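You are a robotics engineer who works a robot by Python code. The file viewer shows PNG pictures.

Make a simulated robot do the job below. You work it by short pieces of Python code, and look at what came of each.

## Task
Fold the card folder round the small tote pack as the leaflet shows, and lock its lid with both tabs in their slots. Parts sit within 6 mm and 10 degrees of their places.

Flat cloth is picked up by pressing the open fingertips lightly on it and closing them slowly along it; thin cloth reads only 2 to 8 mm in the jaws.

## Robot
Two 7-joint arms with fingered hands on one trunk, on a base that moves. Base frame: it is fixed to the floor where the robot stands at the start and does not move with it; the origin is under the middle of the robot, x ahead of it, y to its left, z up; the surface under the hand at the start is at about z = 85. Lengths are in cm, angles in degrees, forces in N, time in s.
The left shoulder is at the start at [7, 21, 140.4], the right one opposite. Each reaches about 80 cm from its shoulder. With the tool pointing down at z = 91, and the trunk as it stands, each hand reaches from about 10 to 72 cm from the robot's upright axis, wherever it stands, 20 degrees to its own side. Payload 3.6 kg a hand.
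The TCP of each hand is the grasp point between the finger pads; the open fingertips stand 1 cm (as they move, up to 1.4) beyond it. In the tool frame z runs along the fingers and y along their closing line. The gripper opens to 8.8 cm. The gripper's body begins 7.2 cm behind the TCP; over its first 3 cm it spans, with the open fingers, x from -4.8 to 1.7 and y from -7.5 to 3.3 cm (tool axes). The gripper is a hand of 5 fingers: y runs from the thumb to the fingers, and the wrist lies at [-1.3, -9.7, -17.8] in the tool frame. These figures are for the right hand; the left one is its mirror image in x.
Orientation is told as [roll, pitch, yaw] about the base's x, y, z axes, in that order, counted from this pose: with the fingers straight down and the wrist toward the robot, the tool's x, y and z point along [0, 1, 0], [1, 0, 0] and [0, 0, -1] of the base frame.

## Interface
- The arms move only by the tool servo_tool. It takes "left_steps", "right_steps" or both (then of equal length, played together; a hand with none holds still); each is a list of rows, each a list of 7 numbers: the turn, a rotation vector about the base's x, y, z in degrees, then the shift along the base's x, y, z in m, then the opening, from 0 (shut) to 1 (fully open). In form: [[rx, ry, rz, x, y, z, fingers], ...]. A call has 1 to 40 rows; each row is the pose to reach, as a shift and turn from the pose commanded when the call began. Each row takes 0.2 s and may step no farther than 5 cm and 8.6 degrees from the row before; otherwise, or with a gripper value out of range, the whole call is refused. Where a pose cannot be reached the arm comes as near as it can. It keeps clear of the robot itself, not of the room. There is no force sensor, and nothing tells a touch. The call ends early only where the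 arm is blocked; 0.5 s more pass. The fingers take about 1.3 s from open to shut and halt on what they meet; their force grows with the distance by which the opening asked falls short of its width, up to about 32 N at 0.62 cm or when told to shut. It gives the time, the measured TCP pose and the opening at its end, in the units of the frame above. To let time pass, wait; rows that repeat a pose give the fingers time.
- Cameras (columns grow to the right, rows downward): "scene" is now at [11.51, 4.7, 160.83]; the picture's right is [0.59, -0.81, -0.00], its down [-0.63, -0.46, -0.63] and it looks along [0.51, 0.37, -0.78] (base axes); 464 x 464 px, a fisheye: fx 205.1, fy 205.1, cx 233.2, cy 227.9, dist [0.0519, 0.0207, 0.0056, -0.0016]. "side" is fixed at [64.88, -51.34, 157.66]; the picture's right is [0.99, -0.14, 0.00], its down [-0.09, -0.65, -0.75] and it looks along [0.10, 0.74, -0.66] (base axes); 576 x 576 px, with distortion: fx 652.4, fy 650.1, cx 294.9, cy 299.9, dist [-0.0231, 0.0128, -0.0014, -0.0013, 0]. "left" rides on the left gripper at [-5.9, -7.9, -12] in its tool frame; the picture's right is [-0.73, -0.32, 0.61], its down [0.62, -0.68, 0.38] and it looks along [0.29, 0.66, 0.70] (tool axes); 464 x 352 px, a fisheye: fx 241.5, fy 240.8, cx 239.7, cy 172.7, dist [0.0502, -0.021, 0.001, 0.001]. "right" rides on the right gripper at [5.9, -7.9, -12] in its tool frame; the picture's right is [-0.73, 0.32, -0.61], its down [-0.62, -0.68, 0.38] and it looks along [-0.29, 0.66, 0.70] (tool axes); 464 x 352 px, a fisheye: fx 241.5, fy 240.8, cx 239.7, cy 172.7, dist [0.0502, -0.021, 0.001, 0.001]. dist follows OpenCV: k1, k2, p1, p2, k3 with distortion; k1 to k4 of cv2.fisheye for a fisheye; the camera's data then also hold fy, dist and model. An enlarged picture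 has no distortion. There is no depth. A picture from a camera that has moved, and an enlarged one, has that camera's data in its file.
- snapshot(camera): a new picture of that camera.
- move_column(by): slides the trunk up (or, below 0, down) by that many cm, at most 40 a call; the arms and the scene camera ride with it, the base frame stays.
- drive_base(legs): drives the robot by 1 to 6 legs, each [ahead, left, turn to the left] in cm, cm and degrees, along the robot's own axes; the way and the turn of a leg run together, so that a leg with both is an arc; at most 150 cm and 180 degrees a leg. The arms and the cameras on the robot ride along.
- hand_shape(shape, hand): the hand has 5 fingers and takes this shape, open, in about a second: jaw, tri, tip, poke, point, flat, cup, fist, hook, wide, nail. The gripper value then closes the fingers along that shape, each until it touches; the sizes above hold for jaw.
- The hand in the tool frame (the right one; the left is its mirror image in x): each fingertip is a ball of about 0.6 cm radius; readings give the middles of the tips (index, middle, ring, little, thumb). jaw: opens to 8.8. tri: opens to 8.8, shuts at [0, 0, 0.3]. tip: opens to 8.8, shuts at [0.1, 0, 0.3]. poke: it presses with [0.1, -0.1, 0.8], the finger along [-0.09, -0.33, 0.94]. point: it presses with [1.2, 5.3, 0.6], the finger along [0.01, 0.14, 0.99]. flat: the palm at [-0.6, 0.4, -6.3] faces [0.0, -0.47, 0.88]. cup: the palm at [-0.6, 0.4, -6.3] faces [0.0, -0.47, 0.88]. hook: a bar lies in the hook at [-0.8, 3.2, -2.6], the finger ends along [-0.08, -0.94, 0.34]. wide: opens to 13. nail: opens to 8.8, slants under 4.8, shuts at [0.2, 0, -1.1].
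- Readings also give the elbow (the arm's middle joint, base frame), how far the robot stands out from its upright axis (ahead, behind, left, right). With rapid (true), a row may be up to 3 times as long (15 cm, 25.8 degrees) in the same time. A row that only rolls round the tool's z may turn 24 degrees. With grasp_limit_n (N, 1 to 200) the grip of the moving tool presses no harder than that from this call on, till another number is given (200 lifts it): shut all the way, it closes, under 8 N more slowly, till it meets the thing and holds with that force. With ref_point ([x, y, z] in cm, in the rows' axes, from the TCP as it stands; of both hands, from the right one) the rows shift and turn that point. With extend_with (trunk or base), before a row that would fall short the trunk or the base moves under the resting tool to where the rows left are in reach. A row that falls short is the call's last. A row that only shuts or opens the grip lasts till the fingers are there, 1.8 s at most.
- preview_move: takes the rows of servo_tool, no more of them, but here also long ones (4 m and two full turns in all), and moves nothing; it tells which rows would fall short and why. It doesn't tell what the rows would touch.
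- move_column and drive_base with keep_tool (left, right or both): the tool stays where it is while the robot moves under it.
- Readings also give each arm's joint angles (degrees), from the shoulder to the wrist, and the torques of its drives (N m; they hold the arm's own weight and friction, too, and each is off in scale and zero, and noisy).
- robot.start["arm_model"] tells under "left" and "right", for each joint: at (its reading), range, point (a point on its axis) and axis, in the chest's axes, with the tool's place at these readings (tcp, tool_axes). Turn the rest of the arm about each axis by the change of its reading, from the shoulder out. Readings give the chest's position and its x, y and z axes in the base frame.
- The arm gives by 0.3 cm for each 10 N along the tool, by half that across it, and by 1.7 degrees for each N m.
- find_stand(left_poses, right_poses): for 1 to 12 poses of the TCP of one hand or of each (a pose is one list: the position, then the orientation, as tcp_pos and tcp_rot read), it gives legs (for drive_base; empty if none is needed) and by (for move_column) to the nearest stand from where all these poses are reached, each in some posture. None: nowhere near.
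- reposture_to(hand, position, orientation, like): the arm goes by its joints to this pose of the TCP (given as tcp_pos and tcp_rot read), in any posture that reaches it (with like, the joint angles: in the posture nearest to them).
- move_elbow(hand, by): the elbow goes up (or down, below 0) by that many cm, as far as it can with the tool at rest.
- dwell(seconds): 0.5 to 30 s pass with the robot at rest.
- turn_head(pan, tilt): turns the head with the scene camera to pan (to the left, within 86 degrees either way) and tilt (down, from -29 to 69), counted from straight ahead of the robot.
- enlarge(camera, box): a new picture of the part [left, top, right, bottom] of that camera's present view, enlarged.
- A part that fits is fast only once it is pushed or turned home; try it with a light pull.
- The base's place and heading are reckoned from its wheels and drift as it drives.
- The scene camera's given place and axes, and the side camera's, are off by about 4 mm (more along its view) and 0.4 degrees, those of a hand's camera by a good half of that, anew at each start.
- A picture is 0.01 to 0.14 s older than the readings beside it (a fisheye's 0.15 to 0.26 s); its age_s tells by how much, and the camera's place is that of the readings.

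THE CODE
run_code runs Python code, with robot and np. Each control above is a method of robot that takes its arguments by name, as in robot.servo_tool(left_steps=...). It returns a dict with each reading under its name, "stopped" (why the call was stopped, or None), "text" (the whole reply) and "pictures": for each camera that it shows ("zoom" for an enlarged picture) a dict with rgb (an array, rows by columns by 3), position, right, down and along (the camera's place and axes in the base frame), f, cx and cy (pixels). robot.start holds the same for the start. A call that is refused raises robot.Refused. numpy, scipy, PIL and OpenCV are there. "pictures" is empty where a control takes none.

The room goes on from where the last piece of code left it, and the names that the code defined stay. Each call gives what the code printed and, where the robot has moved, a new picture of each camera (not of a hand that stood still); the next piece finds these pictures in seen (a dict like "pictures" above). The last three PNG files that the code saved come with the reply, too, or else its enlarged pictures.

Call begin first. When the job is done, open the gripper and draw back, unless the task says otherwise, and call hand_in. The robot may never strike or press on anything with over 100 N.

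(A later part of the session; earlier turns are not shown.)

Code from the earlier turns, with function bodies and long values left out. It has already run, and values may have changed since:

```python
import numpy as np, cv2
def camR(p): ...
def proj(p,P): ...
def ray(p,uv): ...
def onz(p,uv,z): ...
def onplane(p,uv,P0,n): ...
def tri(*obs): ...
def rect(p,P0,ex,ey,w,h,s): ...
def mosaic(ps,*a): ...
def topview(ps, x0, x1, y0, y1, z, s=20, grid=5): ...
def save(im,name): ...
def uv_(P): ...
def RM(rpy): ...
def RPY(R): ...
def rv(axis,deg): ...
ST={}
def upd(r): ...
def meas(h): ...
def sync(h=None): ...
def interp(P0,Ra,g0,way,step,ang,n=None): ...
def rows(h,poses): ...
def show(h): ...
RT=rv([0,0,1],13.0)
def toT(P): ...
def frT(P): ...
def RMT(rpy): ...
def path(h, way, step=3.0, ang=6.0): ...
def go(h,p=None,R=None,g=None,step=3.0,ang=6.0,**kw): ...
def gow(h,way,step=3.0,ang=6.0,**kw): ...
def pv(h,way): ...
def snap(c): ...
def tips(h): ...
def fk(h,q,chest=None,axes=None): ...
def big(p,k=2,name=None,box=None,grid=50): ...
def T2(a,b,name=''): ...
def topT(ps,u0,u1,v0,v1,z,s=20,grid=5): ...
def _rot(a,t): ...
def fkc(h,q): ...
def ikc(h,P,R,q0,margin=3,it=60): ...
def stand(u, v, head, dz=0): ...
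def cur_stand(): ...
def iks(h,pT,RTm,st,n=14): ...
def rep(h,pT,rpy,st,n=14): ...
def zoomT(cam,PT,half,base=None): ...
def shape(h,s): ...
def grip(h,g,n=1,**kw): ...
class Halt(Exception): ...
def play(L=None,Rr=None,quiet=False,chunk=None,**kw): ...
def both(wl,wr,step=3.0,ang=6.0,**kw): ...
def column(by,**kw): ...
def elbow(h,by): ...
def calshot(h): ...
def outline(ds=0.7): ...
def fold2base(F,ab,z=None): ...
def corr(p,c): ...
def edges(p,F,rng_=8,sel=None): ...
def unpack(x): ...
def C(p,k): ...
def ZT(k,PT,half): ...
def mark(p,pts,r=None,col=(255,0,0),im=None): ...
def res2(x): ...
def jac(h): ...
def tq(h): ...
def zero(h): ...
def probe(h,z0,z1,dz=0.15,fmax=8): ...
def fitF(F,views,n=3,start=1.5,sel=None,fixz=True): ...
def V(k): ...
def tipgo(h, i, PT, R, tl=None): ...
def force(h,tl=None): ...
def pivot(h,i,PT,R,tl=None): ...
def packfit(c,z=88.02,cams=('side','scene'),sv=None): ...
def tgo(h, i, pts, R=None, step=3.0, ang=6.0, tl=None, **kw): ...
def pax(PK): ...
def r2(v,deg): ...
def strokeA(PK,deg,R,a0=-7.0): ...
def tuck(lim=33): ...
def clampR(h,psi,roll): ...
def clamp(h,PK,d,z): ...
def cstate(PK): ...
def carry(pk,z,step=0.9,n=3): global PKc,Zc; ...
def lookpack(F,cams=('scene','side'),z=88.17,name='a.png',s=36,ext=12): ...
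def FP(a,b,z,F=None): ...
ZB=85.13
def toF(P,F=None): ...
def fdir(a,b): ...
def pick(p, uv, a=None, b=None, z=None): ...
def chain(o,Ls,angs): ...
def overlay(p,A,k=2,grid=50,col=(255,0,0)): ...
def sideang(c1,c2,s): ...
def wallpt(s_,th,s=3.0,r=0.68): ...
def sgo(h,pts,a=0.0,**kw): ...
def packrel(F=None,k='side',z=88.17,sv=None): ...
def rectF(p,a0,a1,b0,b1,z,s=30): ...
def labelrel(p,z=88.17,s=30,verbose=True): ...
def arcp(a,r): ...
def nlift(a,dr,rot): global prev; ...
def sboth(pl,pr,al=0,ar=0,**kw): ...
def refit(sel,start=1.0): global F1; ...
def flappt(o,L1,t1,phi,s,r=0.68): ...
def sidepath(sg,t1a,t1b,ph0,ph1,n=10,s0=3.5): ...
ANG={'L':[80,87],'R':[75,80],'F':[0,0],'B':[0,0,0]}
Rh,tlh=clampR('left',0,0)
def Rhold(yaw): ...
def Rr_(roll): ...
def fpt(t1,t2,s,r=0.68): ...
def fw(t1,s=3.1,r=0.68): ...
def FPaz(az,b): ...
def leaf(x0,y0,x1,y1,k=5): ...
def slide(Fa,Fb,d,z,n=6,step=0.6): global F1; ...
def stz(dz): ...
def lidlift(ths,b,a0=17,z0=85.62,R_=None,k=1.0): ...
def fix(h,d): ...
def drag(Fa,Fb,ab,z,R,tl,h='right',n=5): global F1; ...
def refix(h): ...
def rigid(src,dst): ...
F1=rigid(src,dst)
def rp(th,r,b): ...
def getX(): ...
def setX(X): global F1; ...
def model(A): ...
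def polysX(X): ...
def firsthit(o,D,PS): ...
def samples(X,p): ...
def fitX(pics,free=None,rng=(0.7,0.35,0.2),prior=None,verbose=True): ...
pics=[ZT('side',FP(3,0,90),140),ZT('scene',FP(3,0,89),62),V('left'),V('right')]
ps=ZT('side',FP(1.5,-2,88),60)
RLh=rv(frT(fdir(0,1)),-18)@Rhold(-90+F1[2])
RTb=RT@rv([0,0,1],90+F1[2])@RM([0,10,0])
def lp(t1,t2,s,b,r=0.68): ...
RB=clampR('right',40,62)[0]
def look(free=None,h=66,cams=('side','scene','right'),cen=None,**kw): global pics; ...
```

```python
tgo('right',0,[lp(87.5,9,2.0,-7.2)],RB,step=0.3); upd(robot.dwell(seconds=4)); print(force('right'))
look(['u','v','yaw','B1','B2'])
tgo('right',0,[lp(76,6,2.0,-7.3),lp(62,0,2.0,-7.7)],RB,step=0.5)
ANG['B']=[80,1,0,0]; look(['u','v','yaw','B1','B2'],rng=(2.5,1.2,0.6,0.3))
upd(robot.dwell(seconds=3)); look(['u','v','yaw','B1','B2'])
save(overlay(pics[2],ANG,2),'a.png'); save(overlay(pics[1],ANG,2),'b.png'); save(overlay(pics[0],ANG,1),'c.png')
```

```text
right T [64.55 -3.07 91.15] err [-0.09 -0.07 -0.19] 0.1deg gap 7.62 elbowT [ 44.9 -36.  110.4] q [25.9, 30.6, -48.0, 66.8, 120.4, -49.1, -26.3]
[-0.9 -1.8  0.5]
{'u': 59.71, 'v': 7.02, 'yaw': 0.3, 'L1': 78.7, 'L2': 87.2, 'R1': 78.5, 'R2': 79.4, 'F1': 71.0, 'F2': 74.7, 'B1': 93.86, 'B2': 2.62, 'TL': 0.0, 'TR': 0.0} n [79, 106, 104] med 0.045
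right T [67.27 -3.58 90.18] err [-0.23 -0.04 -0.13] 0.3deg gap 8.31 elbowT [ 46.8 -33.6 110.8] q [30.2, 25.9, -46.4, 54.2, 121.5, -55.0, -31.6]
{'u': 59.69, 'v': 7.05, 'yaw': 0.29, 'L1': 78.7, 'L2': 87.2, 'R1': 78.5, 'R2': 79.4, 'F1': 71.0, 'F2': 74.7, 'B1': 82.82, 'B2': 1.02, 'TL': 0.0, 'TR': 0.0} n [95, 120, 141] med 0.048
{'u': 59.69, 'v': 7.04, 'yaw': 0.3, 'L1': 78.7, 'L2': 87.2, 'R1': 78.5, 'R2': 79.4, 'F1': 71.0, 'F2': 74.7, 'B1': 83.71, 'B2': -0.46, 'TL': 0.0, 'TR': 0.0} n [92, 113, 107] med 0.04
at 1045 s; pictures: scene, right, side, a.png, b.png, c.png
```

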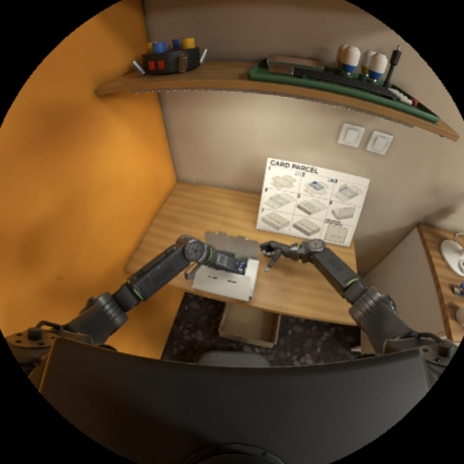

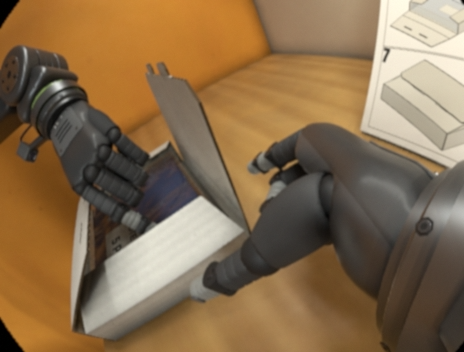

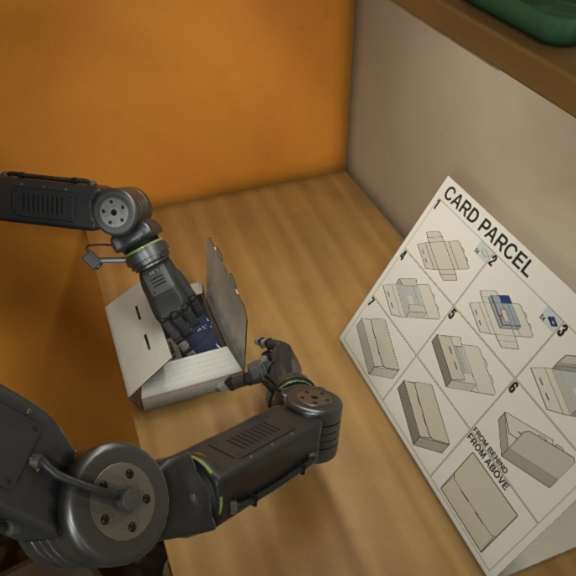

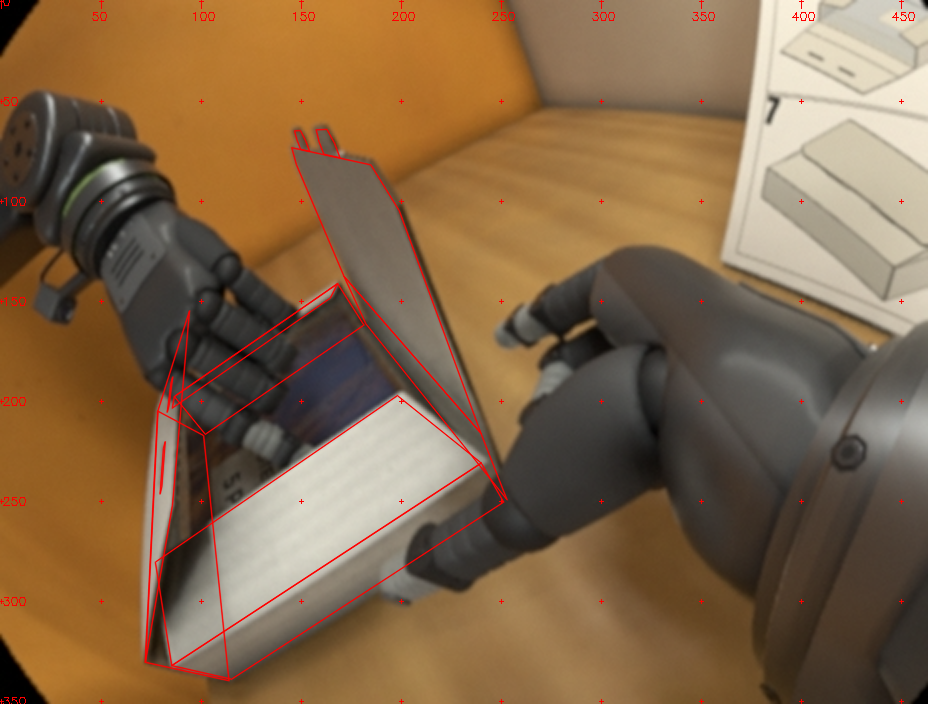

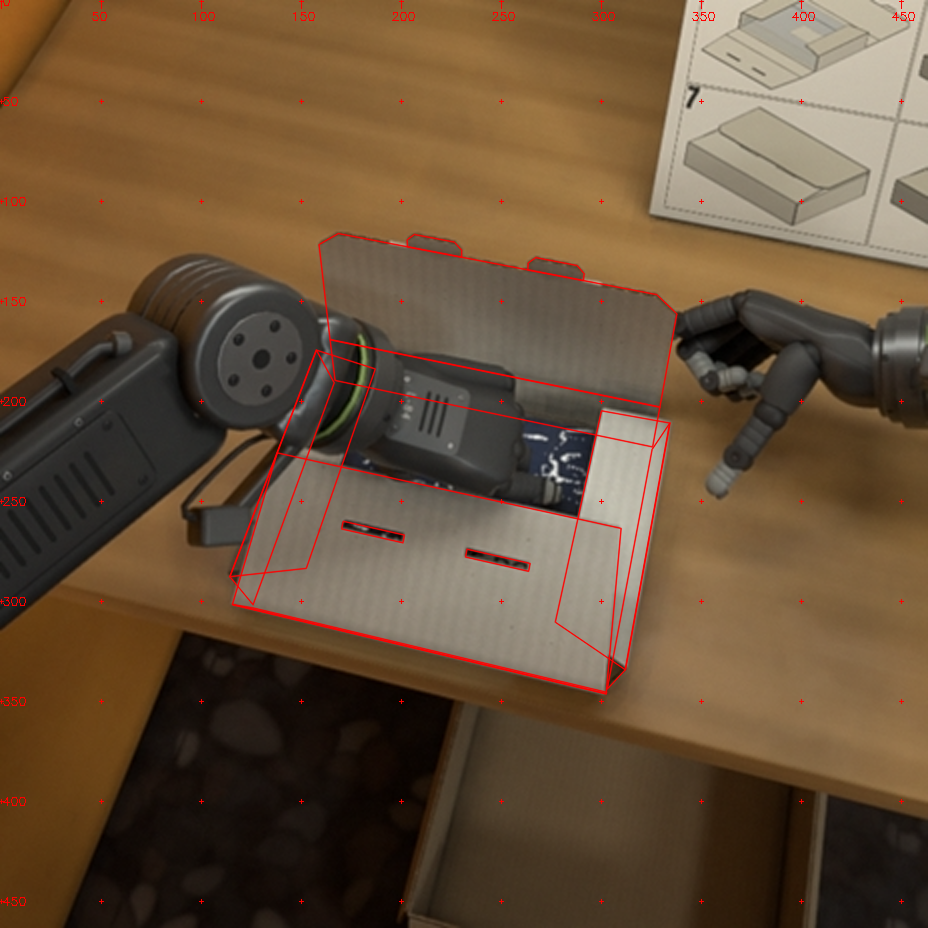

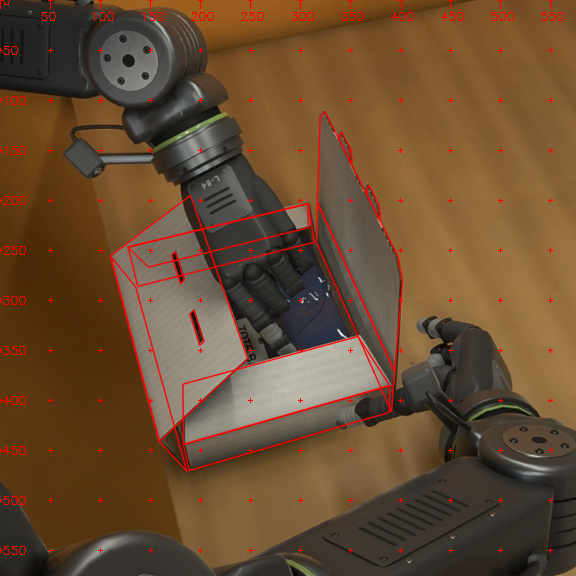

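```python
tgo('right',0,[lp(62,0,2.0,-13)],RB)
tgo('left',0,[FP(1.7,-0.4,89.3),FP(0.8,-0.4,95.5),FP(-3.8,-0.2,96.5)],RLh,tl=tlh,step=2); refix('left')
tgo('right',0,[FP(10,-14,99)],RTb)
column(4); refix('left'); refix('right')
tgo('left',0,[FP(-3.8,-0.2,93.8)],RLh,tl=tlh,step=2); zero('left')
tgo('left',0,[FP(-3.8,-0.2,90.4)],RLh,tl=tlh,step=0.5); print(force('left'))
for z in(89.8,89.4,89.0):
    tgo('left',0,[FP(-3.8,-0.2,z)],RLh,tl=tlh,quiet=True); f=force('left'); print(z,f,[toF(t).round(2) for t in tips('left')[[0,4]]])
    if f[2]<-13: break
ANG.update(F=[80,100],L=[82,98],R=[82,98])
look(rng=(1.2,0.6,0.3))
save(overlay(pics[2],ANG,2),'a.png'); save(overlay(pics[1],ANG,2),'b.png'); save(overlay(pics[0],ANG,1),'c.png')
```

```text
right T [66.76 -9.28 89.95] err [-0.09 -0.14 -0.32] 0.3deg gap 8.31 elbowT [ 45.4 -36.1 111.1] q [26.9, 31.4, -42.9, 55.8, 123.3, -59.6, -34.2]
left T [55.65  6.95 96.55] err [-0.16  0.15 -0.21] 0.3deg gap 7.78 elbowT [ 27.7  33.8 110.7] q [20.4, 35.0, -45.2, 114.5, 59.5, -65.3, -58.6]
fixed left [-0.16  0.15 -0.21]
right T [ 69.46 -11.77  99.83] err [-0.27 -0.04 -0.2 ] 0.3deg gap 8.31 elbowT [ 51.5 -40.5 120.8] q [51.4, 44.4, -63.1, 93.9, 79.6, -68.0, -38.6]
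chest [18.53, -1.99, 138.28] None
left T [ 55.53   7.02 100.58] err [-0.12  0.07  0.03] 0.3deg gap 7.78 elbowT [ 27.5  33.5 114.2] q [19.8, 34.6, -44.5, 114.6, 59.3, -65.9, -59.0]
right T [ 69.43 -11.8  103.75] err [-0.3  -0.07 -0.28] 0.2deg gap 8.31 elbowT [ 51.6 -40.8 124.9] q [52.2, 44.6, -64.2, 93.7, 80.2, -67.3, -38.6]
fixed right [-0.3  -0.07 -0.28]
left T [55.89  6.85 94.15] err [0.08 0.05 0.09] 0.3deg gap 7.78 elbowT [ 25.5  30.5 111.8] q [13.1, 28.7, -41.1, 104.4, 56.3, -62.5, -70.3]
left T [55.76  6.73 90.86] err [-0.05 -0.07  0.2 ] 0.4deg gap 7.7 elbowT [ 25.3  29.7 111.2] q [12.0, 27.4, -42.5, 98.7, 56.5, -58.2, -74.6]
[-0.3 -0.7 -2.2]
89.8 [-1.9  0.2 -0.4] [array([-3.86, -4.98, 89.83]), array([-3.87,  4.72, 89.96])]
89.4 [-0.8 -0.8 -2.9] [array([-3.84, -4.91, 89.64]), array([-3.83,  4.47, 89.83])]
89.0 [-1.6  0.4 -3.7] [array([-3.72, -4.9 , 89.46]), array([-3.75,  4.5 , 89.46])]
{'u': 59.8, 'v': 6.97, 'yaw': 0.45, 'L1': 76.95, 'L2': 106.2, 'R1': 82.15, 'R2': 106.99, 'F1': 75.94, 'F2': 107.69, 'B1': 83.0, 'B2': 1.76, 'TL': 1.44, 'TR': -0.78} n [97, 124, 188] med 0.066
at 1063 s; pictures: scene, right, left, side, a.png, b.png, c.png
```

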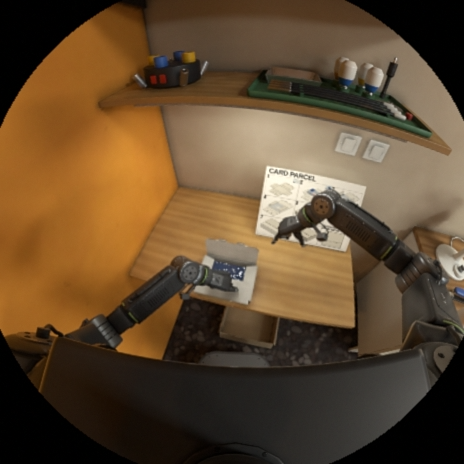

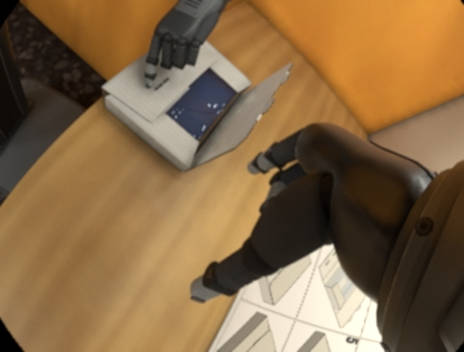

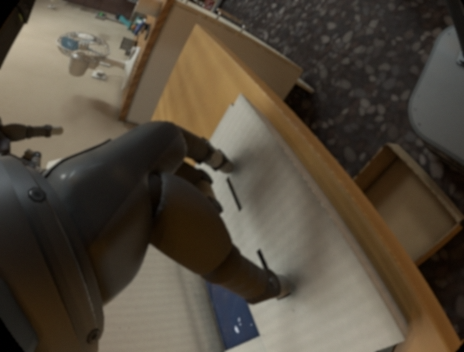

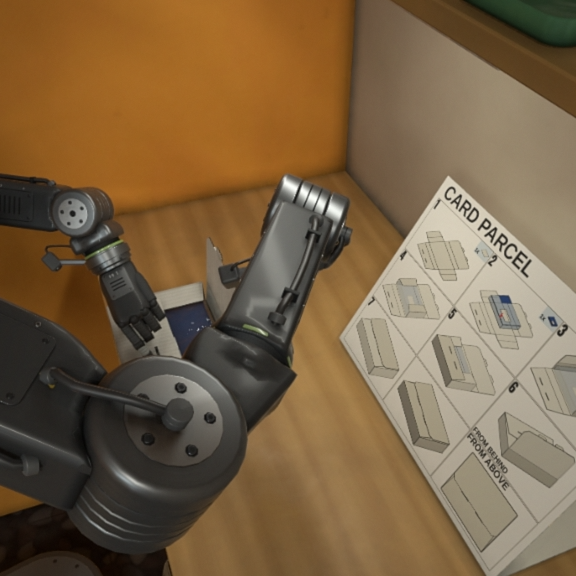

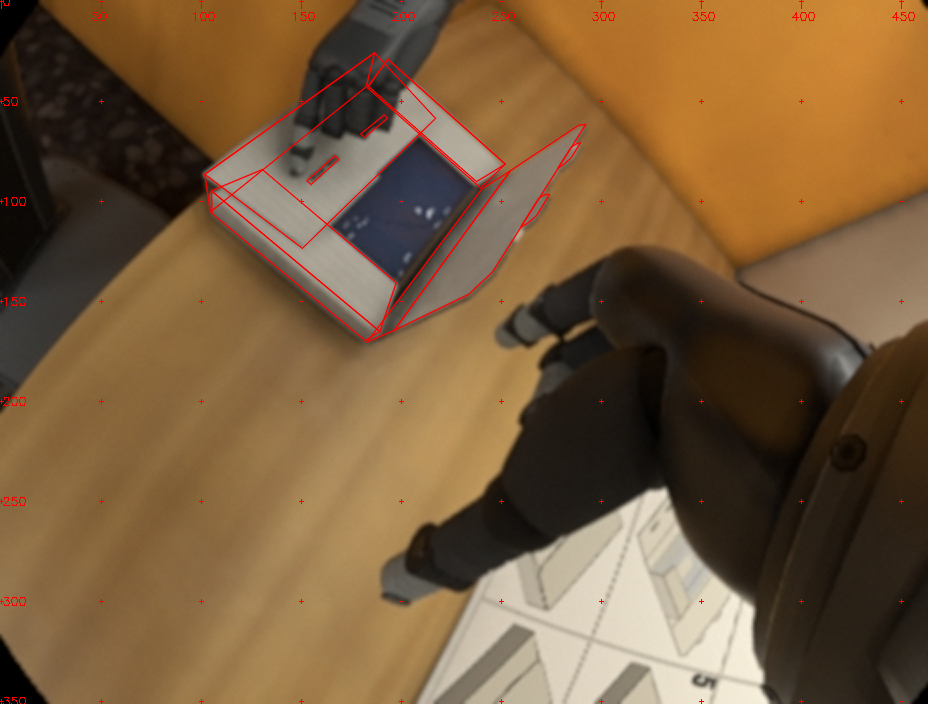

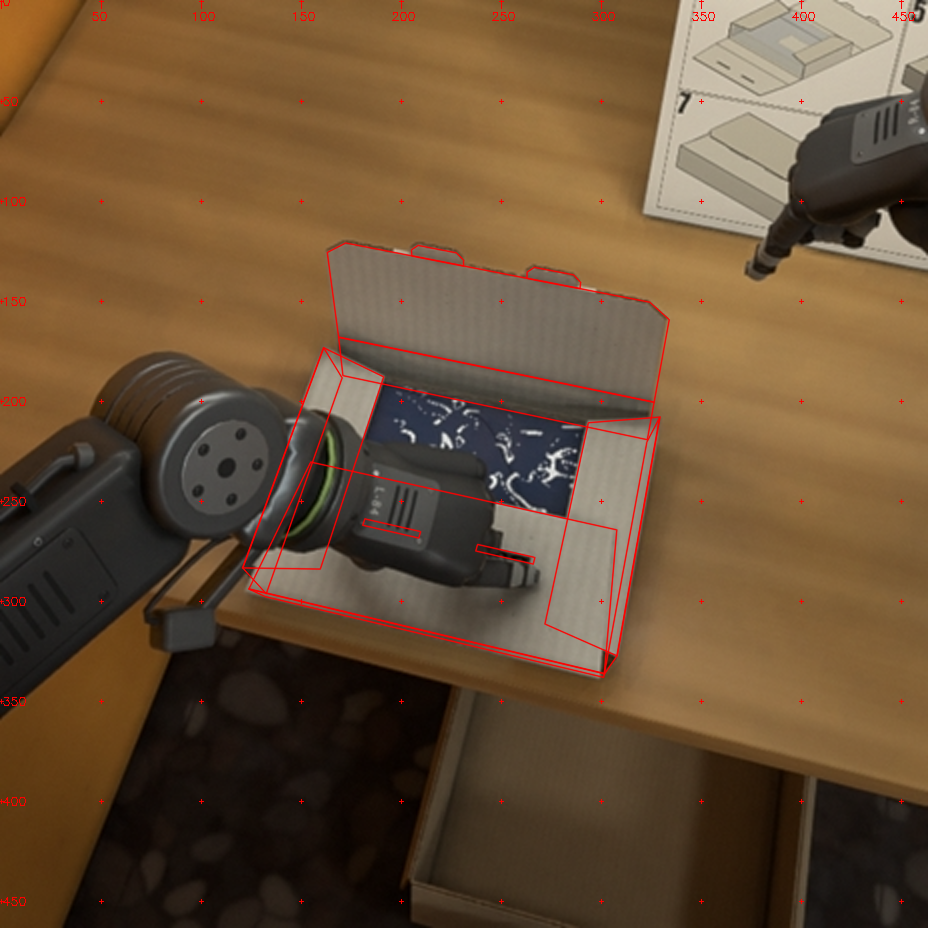

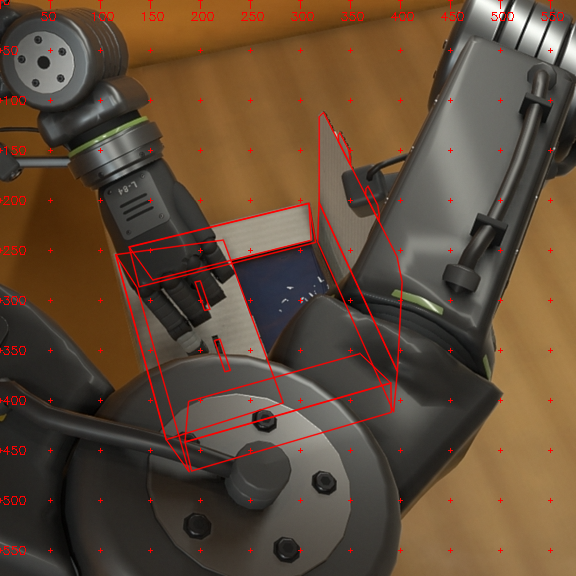

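```python
tgo('left',0,[FP(-3.8,-0.2,88.65)],RLh,tl=tlh,quiet=True); print(force('left'))
RTb=RT@rv([0,0,1],90+F1[2])@RM([0,12,0])
tgo('right',0,[FP(10.5,-9,103),FP(10.2,-3.3,100.6)],RTb); refix('right'); zero('right'); print([toF(t).round(2) for t in tips('right')])
look(['u','v','yaw','B1','B2','F1','F2'],cams=('scene','right'))
def tipz(k,h='right',i=0,half=45,kk=2):
    P=tips(h)[i]; p=ZT(k,P,half); im=overlay(p,ANG,kk); uv=(proj(p,frT(P)[None])[0]+.5)*kk-.5
    rr=np.linalg.norm(proj(p,(frT(P)+0.6*np.array(p['right']))[None])[0]-proj(p,frT(P)[None])[0])*kk
    cv2.circle(im,(int(uv[0]),int(uv[1])),int(rr),(0,255,0),1,cv2.LINE_AA); return im
save(tipz('right'),'a.png'); save(tipz('scene',half=39),'b.png')
```

```text
[-0.1  0.4 -9.5]
right T [ 69.94  -1.18 102.04] err [-0.08 -0.15  0.24] 0.4deg gap 8.31 elbowT [ 54.9 -31.  123. ] q [55.8, 26.0, -68.3, 80.9, 72.2, -68.4, -32.4]
[array([ 10.1 ,  -3.45, 100.82]), array([ 10.78,  -7.7 , 106.02]), array([ 12.1 ,  -7.82, 106.74]), array([ 13.1 ,  -7.81, 107.32]), array([ 10.12, -13.17, 103.  ])]
{'u': 59.77, 'v': 6.91, 'yaw': 0.14, 'L1': 76.9, 'L2': 106.2, 'R1': 82.2, 'R2': 107.0, 'F1': 76.4, 'F2': 106.75, 'B1': 80.69, 'B2': 4.54, 'TL': 1.4, 'TR': -0.8} n [123, 172] med 0.061
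at 1072 s; pictures: scene, right, side, a.png, b.png
```

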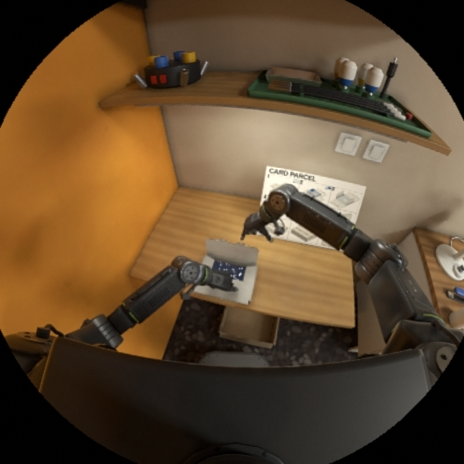

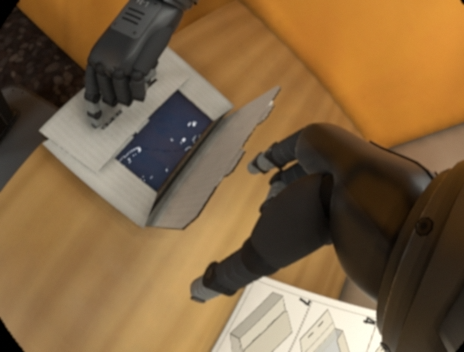

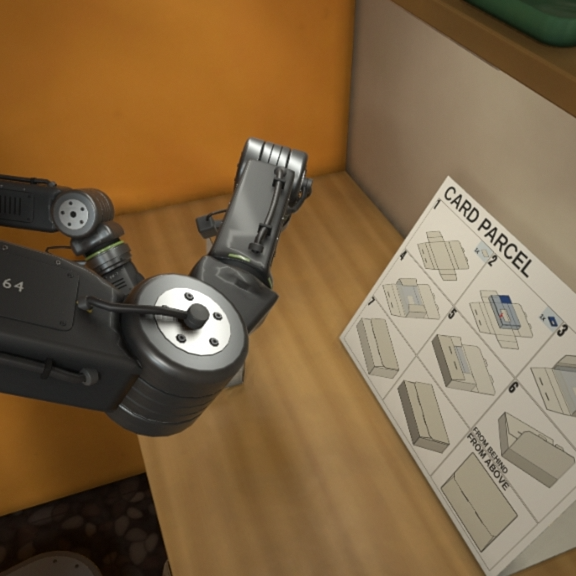

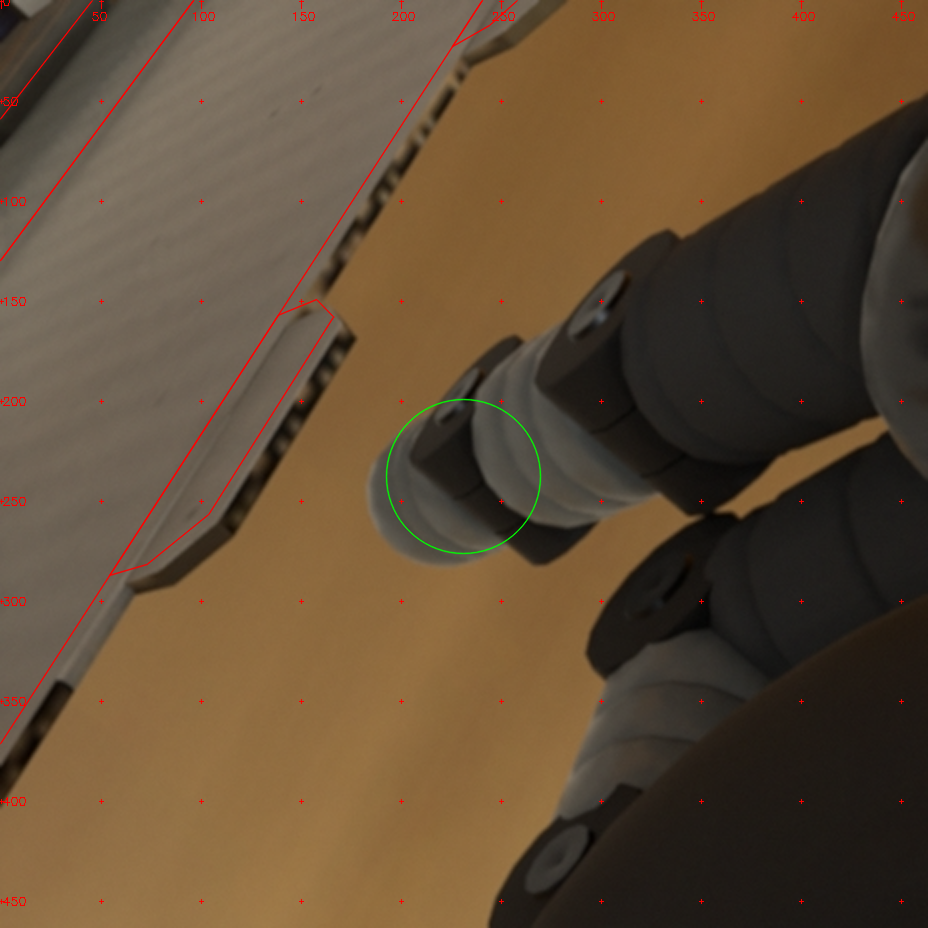

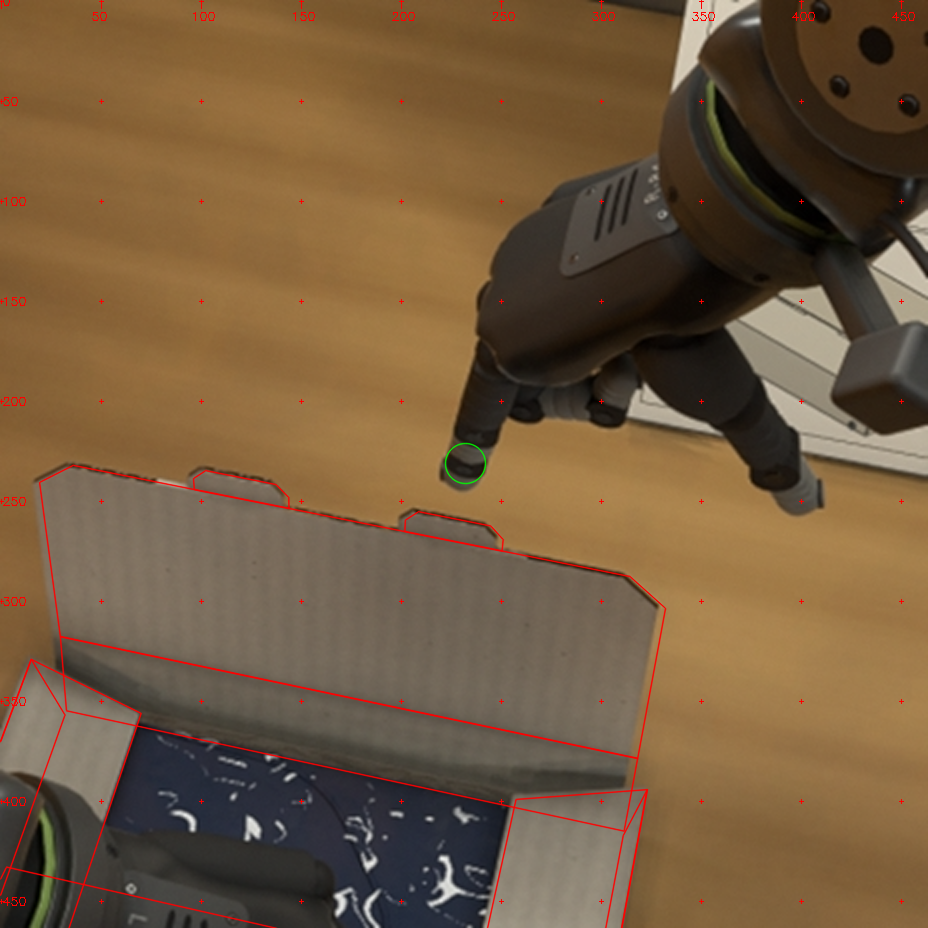

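```python
OFF=np.array([-0.27,0,-0.05])
def tabball(t1,t2,th,gam,s=1.07):
    p=np.radians(t1+t2); d=np.array([np.cos(p),np.sin(p)]); n=np.array([d[1],-d[0]]); th=np.radians(th); g=np.radians(gam)
    H=np.array([7.37+4.05*np.cos(np.radians(t1)),ZB+4.05*np.sin(np.radians(t1))])+9.5*d
    return H+s*(d*np.cos(th)-n*np.sin(th))+0.075*(n*np.cos(th)+d*np.sin(th))+0.6*(d*np.cos(g)+n*np.sin(g))
def rb(az,b): return FP(az[0]-OFF[0],b-OFF[1],az[1]-OFF[2])
bt=-3.3
tgo('right',0,[rb(tabball(80,0,0,80),bt)],RTb,step=1,quiet=True); zero('right')
tgo('right',0,[rb(tabball(*q),bt) for q in((86,2,2,80),(93,4,4,78),(94,10,8,75),(94,17,12,72))],RTb,step=0.6); print(force('right'),toF(tips('right')[0]).round(2))
ANG['B']=[94,17,0,12]; look(['B1','B2'],cams=('scene','right'),rng=(1.2,0.6,0.3))
save(tipz('right'),'a.png'); save(tipz('scene',half=39),'b.png')
```

```text
right T [ 63.79  -1.3  100.68] err [ 0.12 -0.14  0.07] 0.3deg gap 8.32 elbowT [ 53.2 -33.7 122.1] q [51.6, 30.8, -71.6, 95.6, 66.2, -66.5, -21.2]
[-1.  -0.2 -1.7] [ 4.03 -3.45 99.45]
{'u': 59.77, 'v': 6.91, 'yaw': 0.14, 'L1': 76.9, 'L2': 106.2, 'R1': 82.2, 'R2': 107.0, 'F1': 76.4, 'F2': 106.8, 'B1': 98.28, 'B2': 10.17, 'TL': 0.0, 'TR': 12.0} n [90, 94] med 0.114
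at 1081 s; pictures: scene, right, side, a.png, b.png
```

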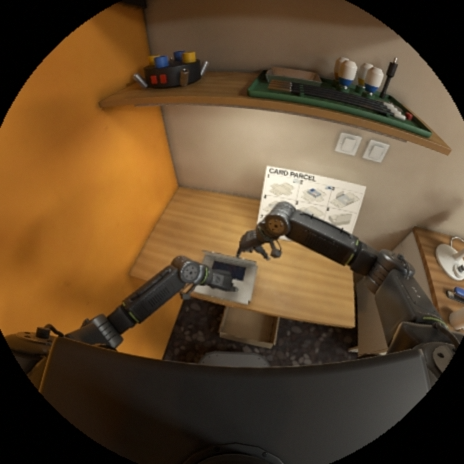

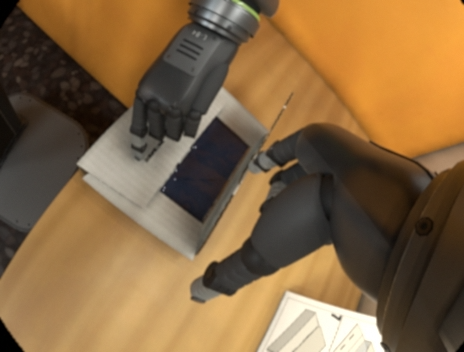

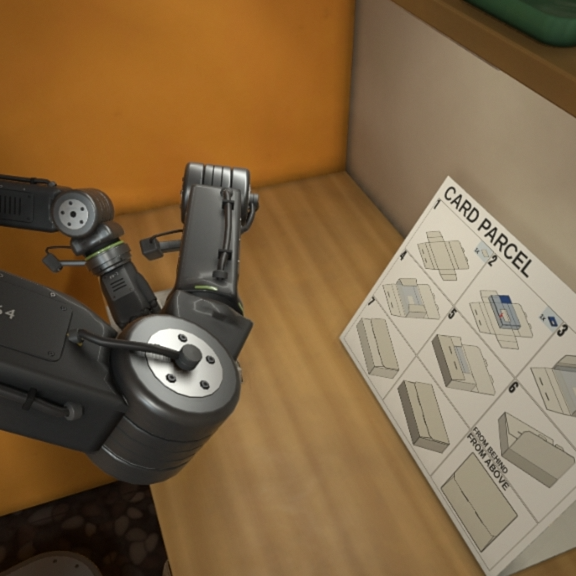

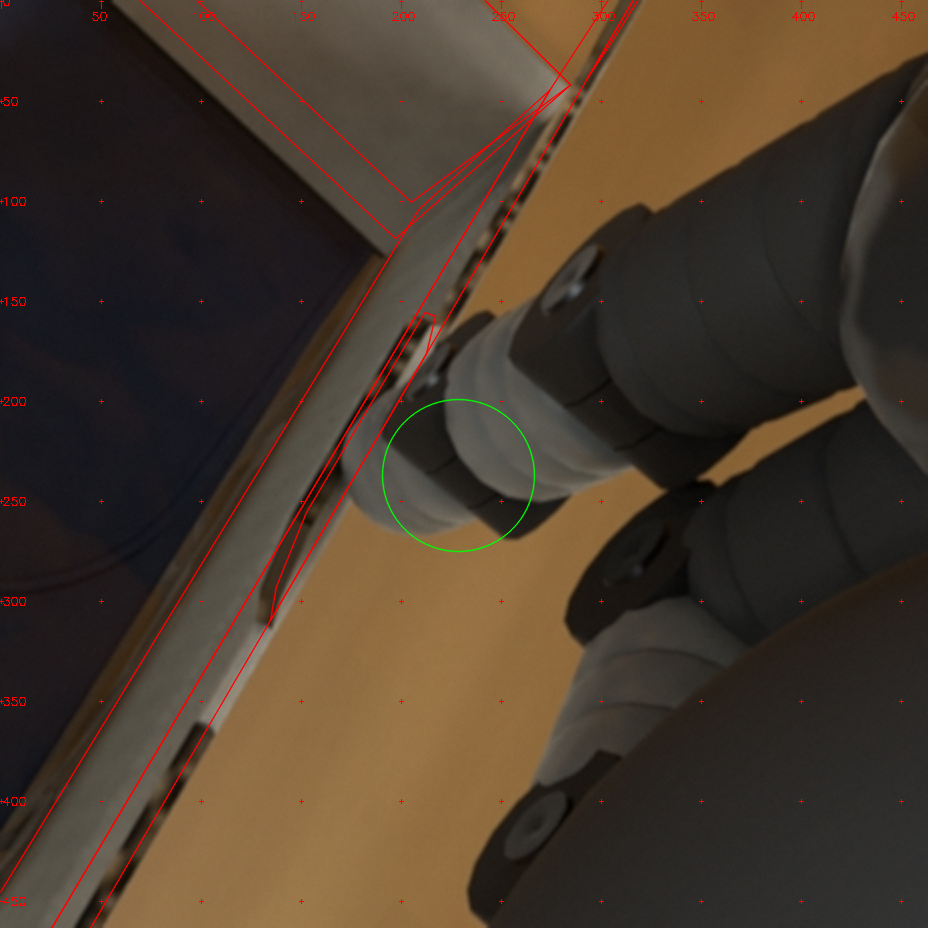

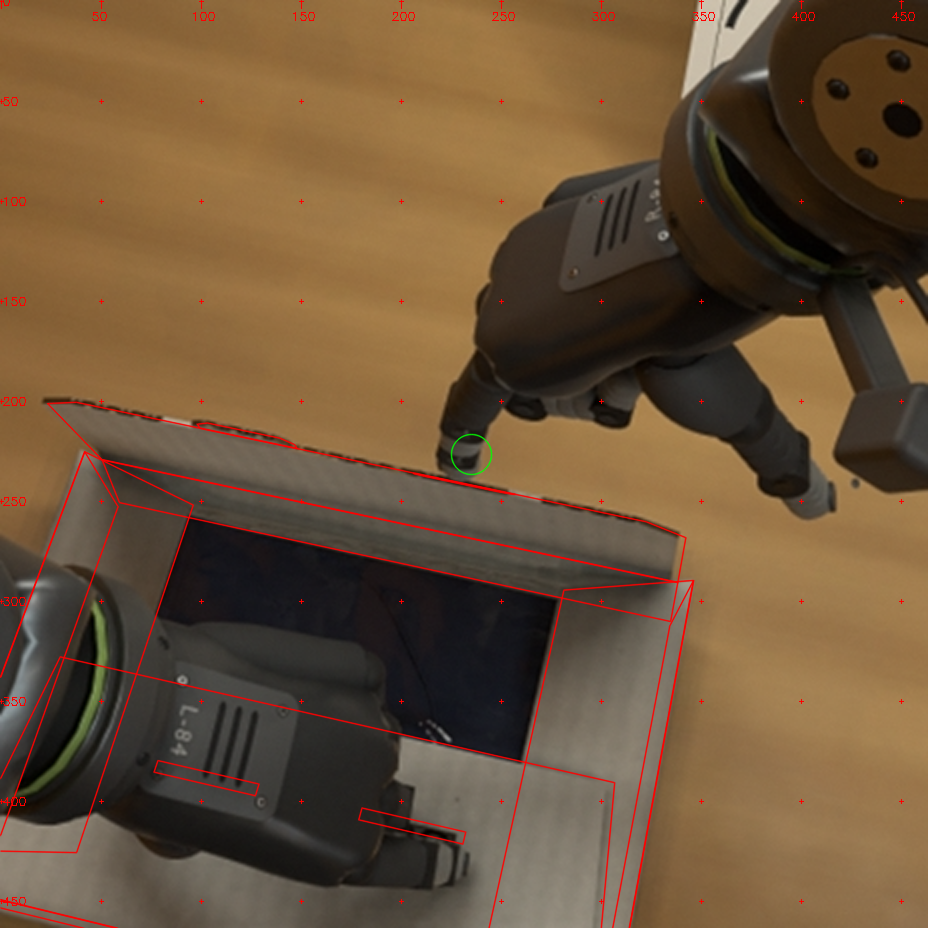

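```python
TL0=np.array(ST['right_fingertips'][0]); print(TL0)
def rgo(qs,b,step=0.25,R=None):
    tgo('right',0,[rb(tabball(*q),b) for q in qs],RTb if R is None else R,tl=TL0,step=step,quiet=True); print(qs[-1],'F',force('right',0),toF(tips('right')[0]).round(2),'cmd',toF(rb(tabball(*qs[-1]),b)).round(2))
rgo([(95,16,16,55),(95,16,18,42)],bt); a=tipz('right',kk=1)
rgo([(95,16,32,40),(95,16,45,38)],bt); b=tipz('right',kk=1)
rgo([(95,16,60,36)],bt); c=tipz('right',kk=1)
save(np.hstack([a,b,c]),'a.png'); save(tipz('scene',half=39),'b.png')
```

```text
[-0.05  4.93  0.18]
(95, 16, 18, 42) F [-0.9 -0.8 -0.5] [ 3.61 -4.26 99.44] cmd [ 3.48 -3.3  99.52]
(95, 16, 45, 38) F [ 0. -0. -3.] [ 2.96 -4.31 99.53] cmd [ 3.11 -3.3  99.16]
(95, 16, 60, 36) F [ 0.5  1.4 -4.2] [ 3.09 -4.04 99.31] cmd [ 2.99 -3.3  98.9 ]
at 1090 s; pictures: scene, right, side, a.png, b.png
```

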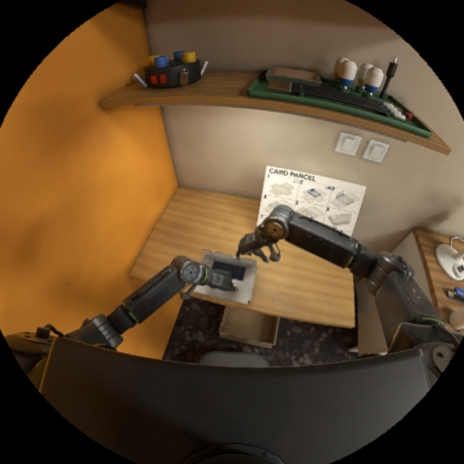

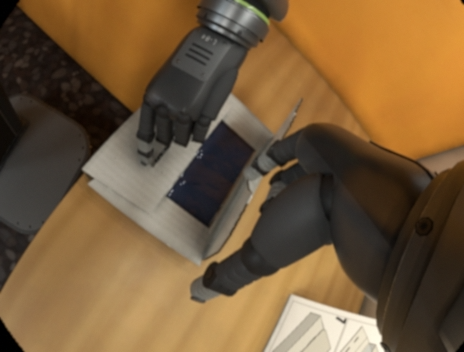

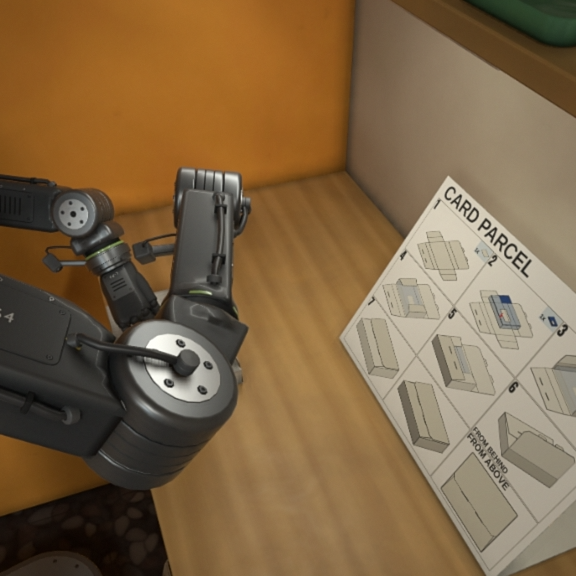

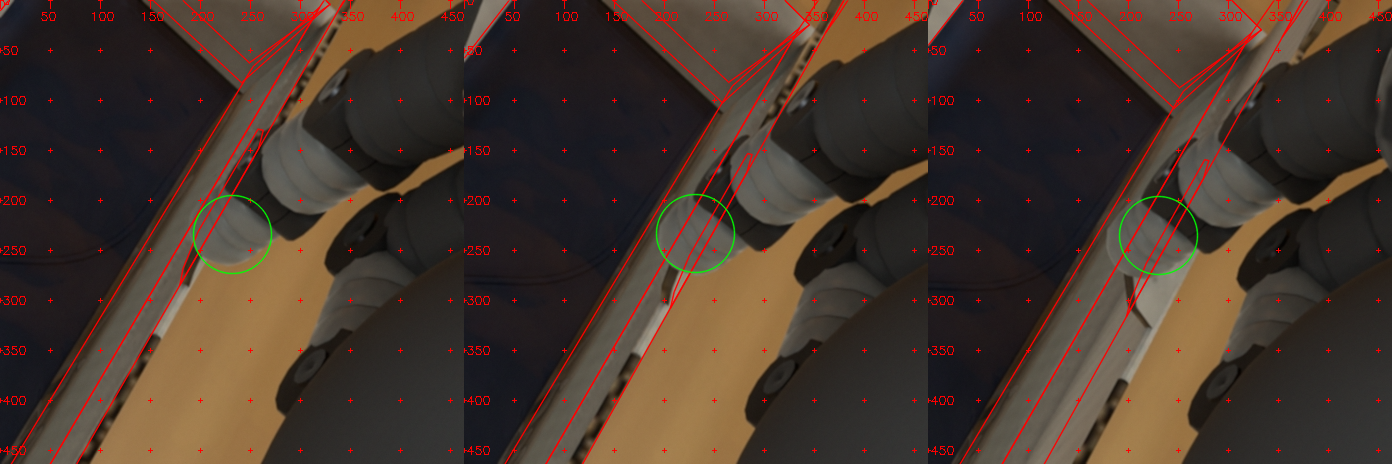

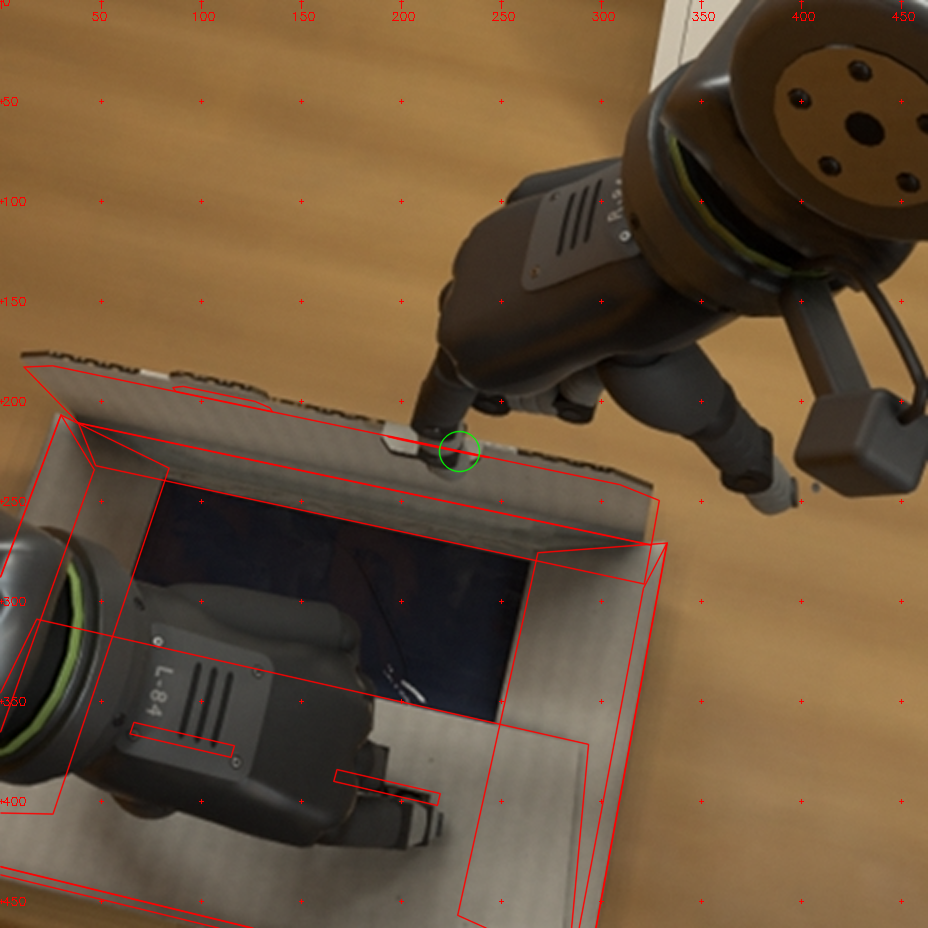

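```python
ANG['B']=[95,11,0,55]; look(['B2'],cams=('scene',),rng=(1.0,0.5,0.3),h=45)
pr=ZT('right',tips('right')[0],45); ps=ZT('scene',tips('right')[0],39)
save(overlay(pr,ANG,2),'a.png'); save(overlay(ps,ANG,4,grid=25)[700:1150,600:1300],'b.png'); print(ST['right_fingertips'])
```

```text
{'u': 59.77, 'v': 6.91, 'yaw': 0.14, 'L1': 76.9, 'L2': 106.2, 'R1': 82.2, 'R2': 107.0, 'F1': 76.4, 'F2': 106.8, 'B1': 95.0, 'B2': 12.31, 'TL': 0.0, 'TR': 55.0} n [96] med 0.079
[[-0.05, 4.08, 0.28], [-0.72, -0.33, -4.0], [-2.04, -0.6, -4.68], [-3.04, -0.72, -5.24], [-0.03, -5.03, 0.11]]
at 1093 s; pictures: a.png, b.png
```

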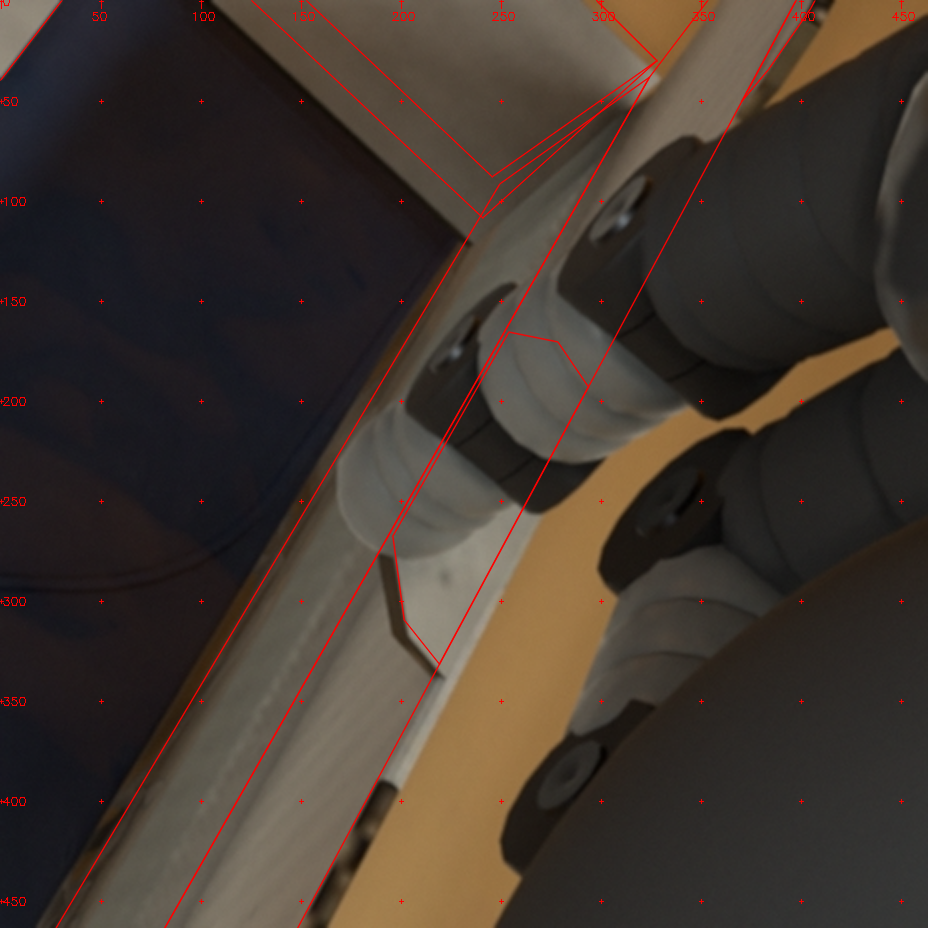

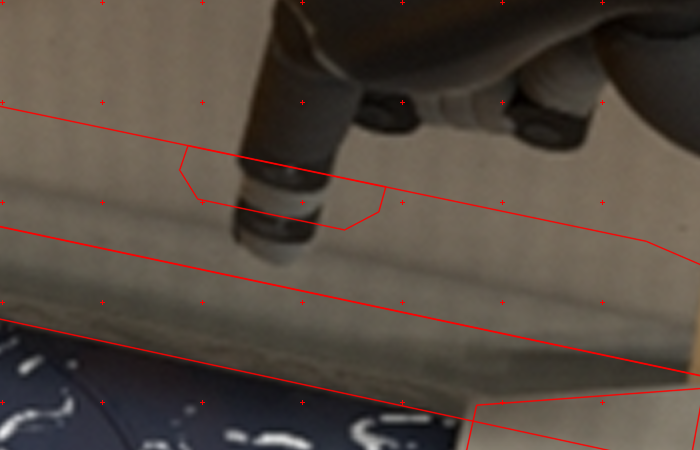

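```python
tgo('right',0,[FP(4,-3.3,102.5),FP(8,-3.3,102)],RTb,tl=TL0)
grip('right',0.8); grip('right',1.0); print(ST['right_fingertips'][0])
ANG['B']=[87,2,0,35]; look(['B1','B2'],cams=('scene','right'),rng=(1.5,0.7,0.3))
save(tipz('right'),'a.png'); save(tipz('scene',half=39),'b.png')
```

```text
right T [ 67.91  -1.25 103.33] err [ 0.14 -0.09  0.13] 0.2deg gap 7.94 elbowT [ 54.7 -32.6 123.3] q [55.9, 28.3, -68.8, 88.0, 71.4, -69.6, -27.2]
[0.04, 4.91, 0.15]
{'u': 59.77, 'v': 6.91, 'yaw': 0.14, 'L1': 76.9, 'L2': 106.2, 'R1': 82.2, 'R2': 107.0, 'F1': 76.4, 'F2': 106.8, 'B1': 80.67, 'B2': 8.86, 'TL': 0.0, 'TR': 35.0} n [113, 159] med 0.116
at 1107 s; pictures: scene, right, side, a.png, b.png
```

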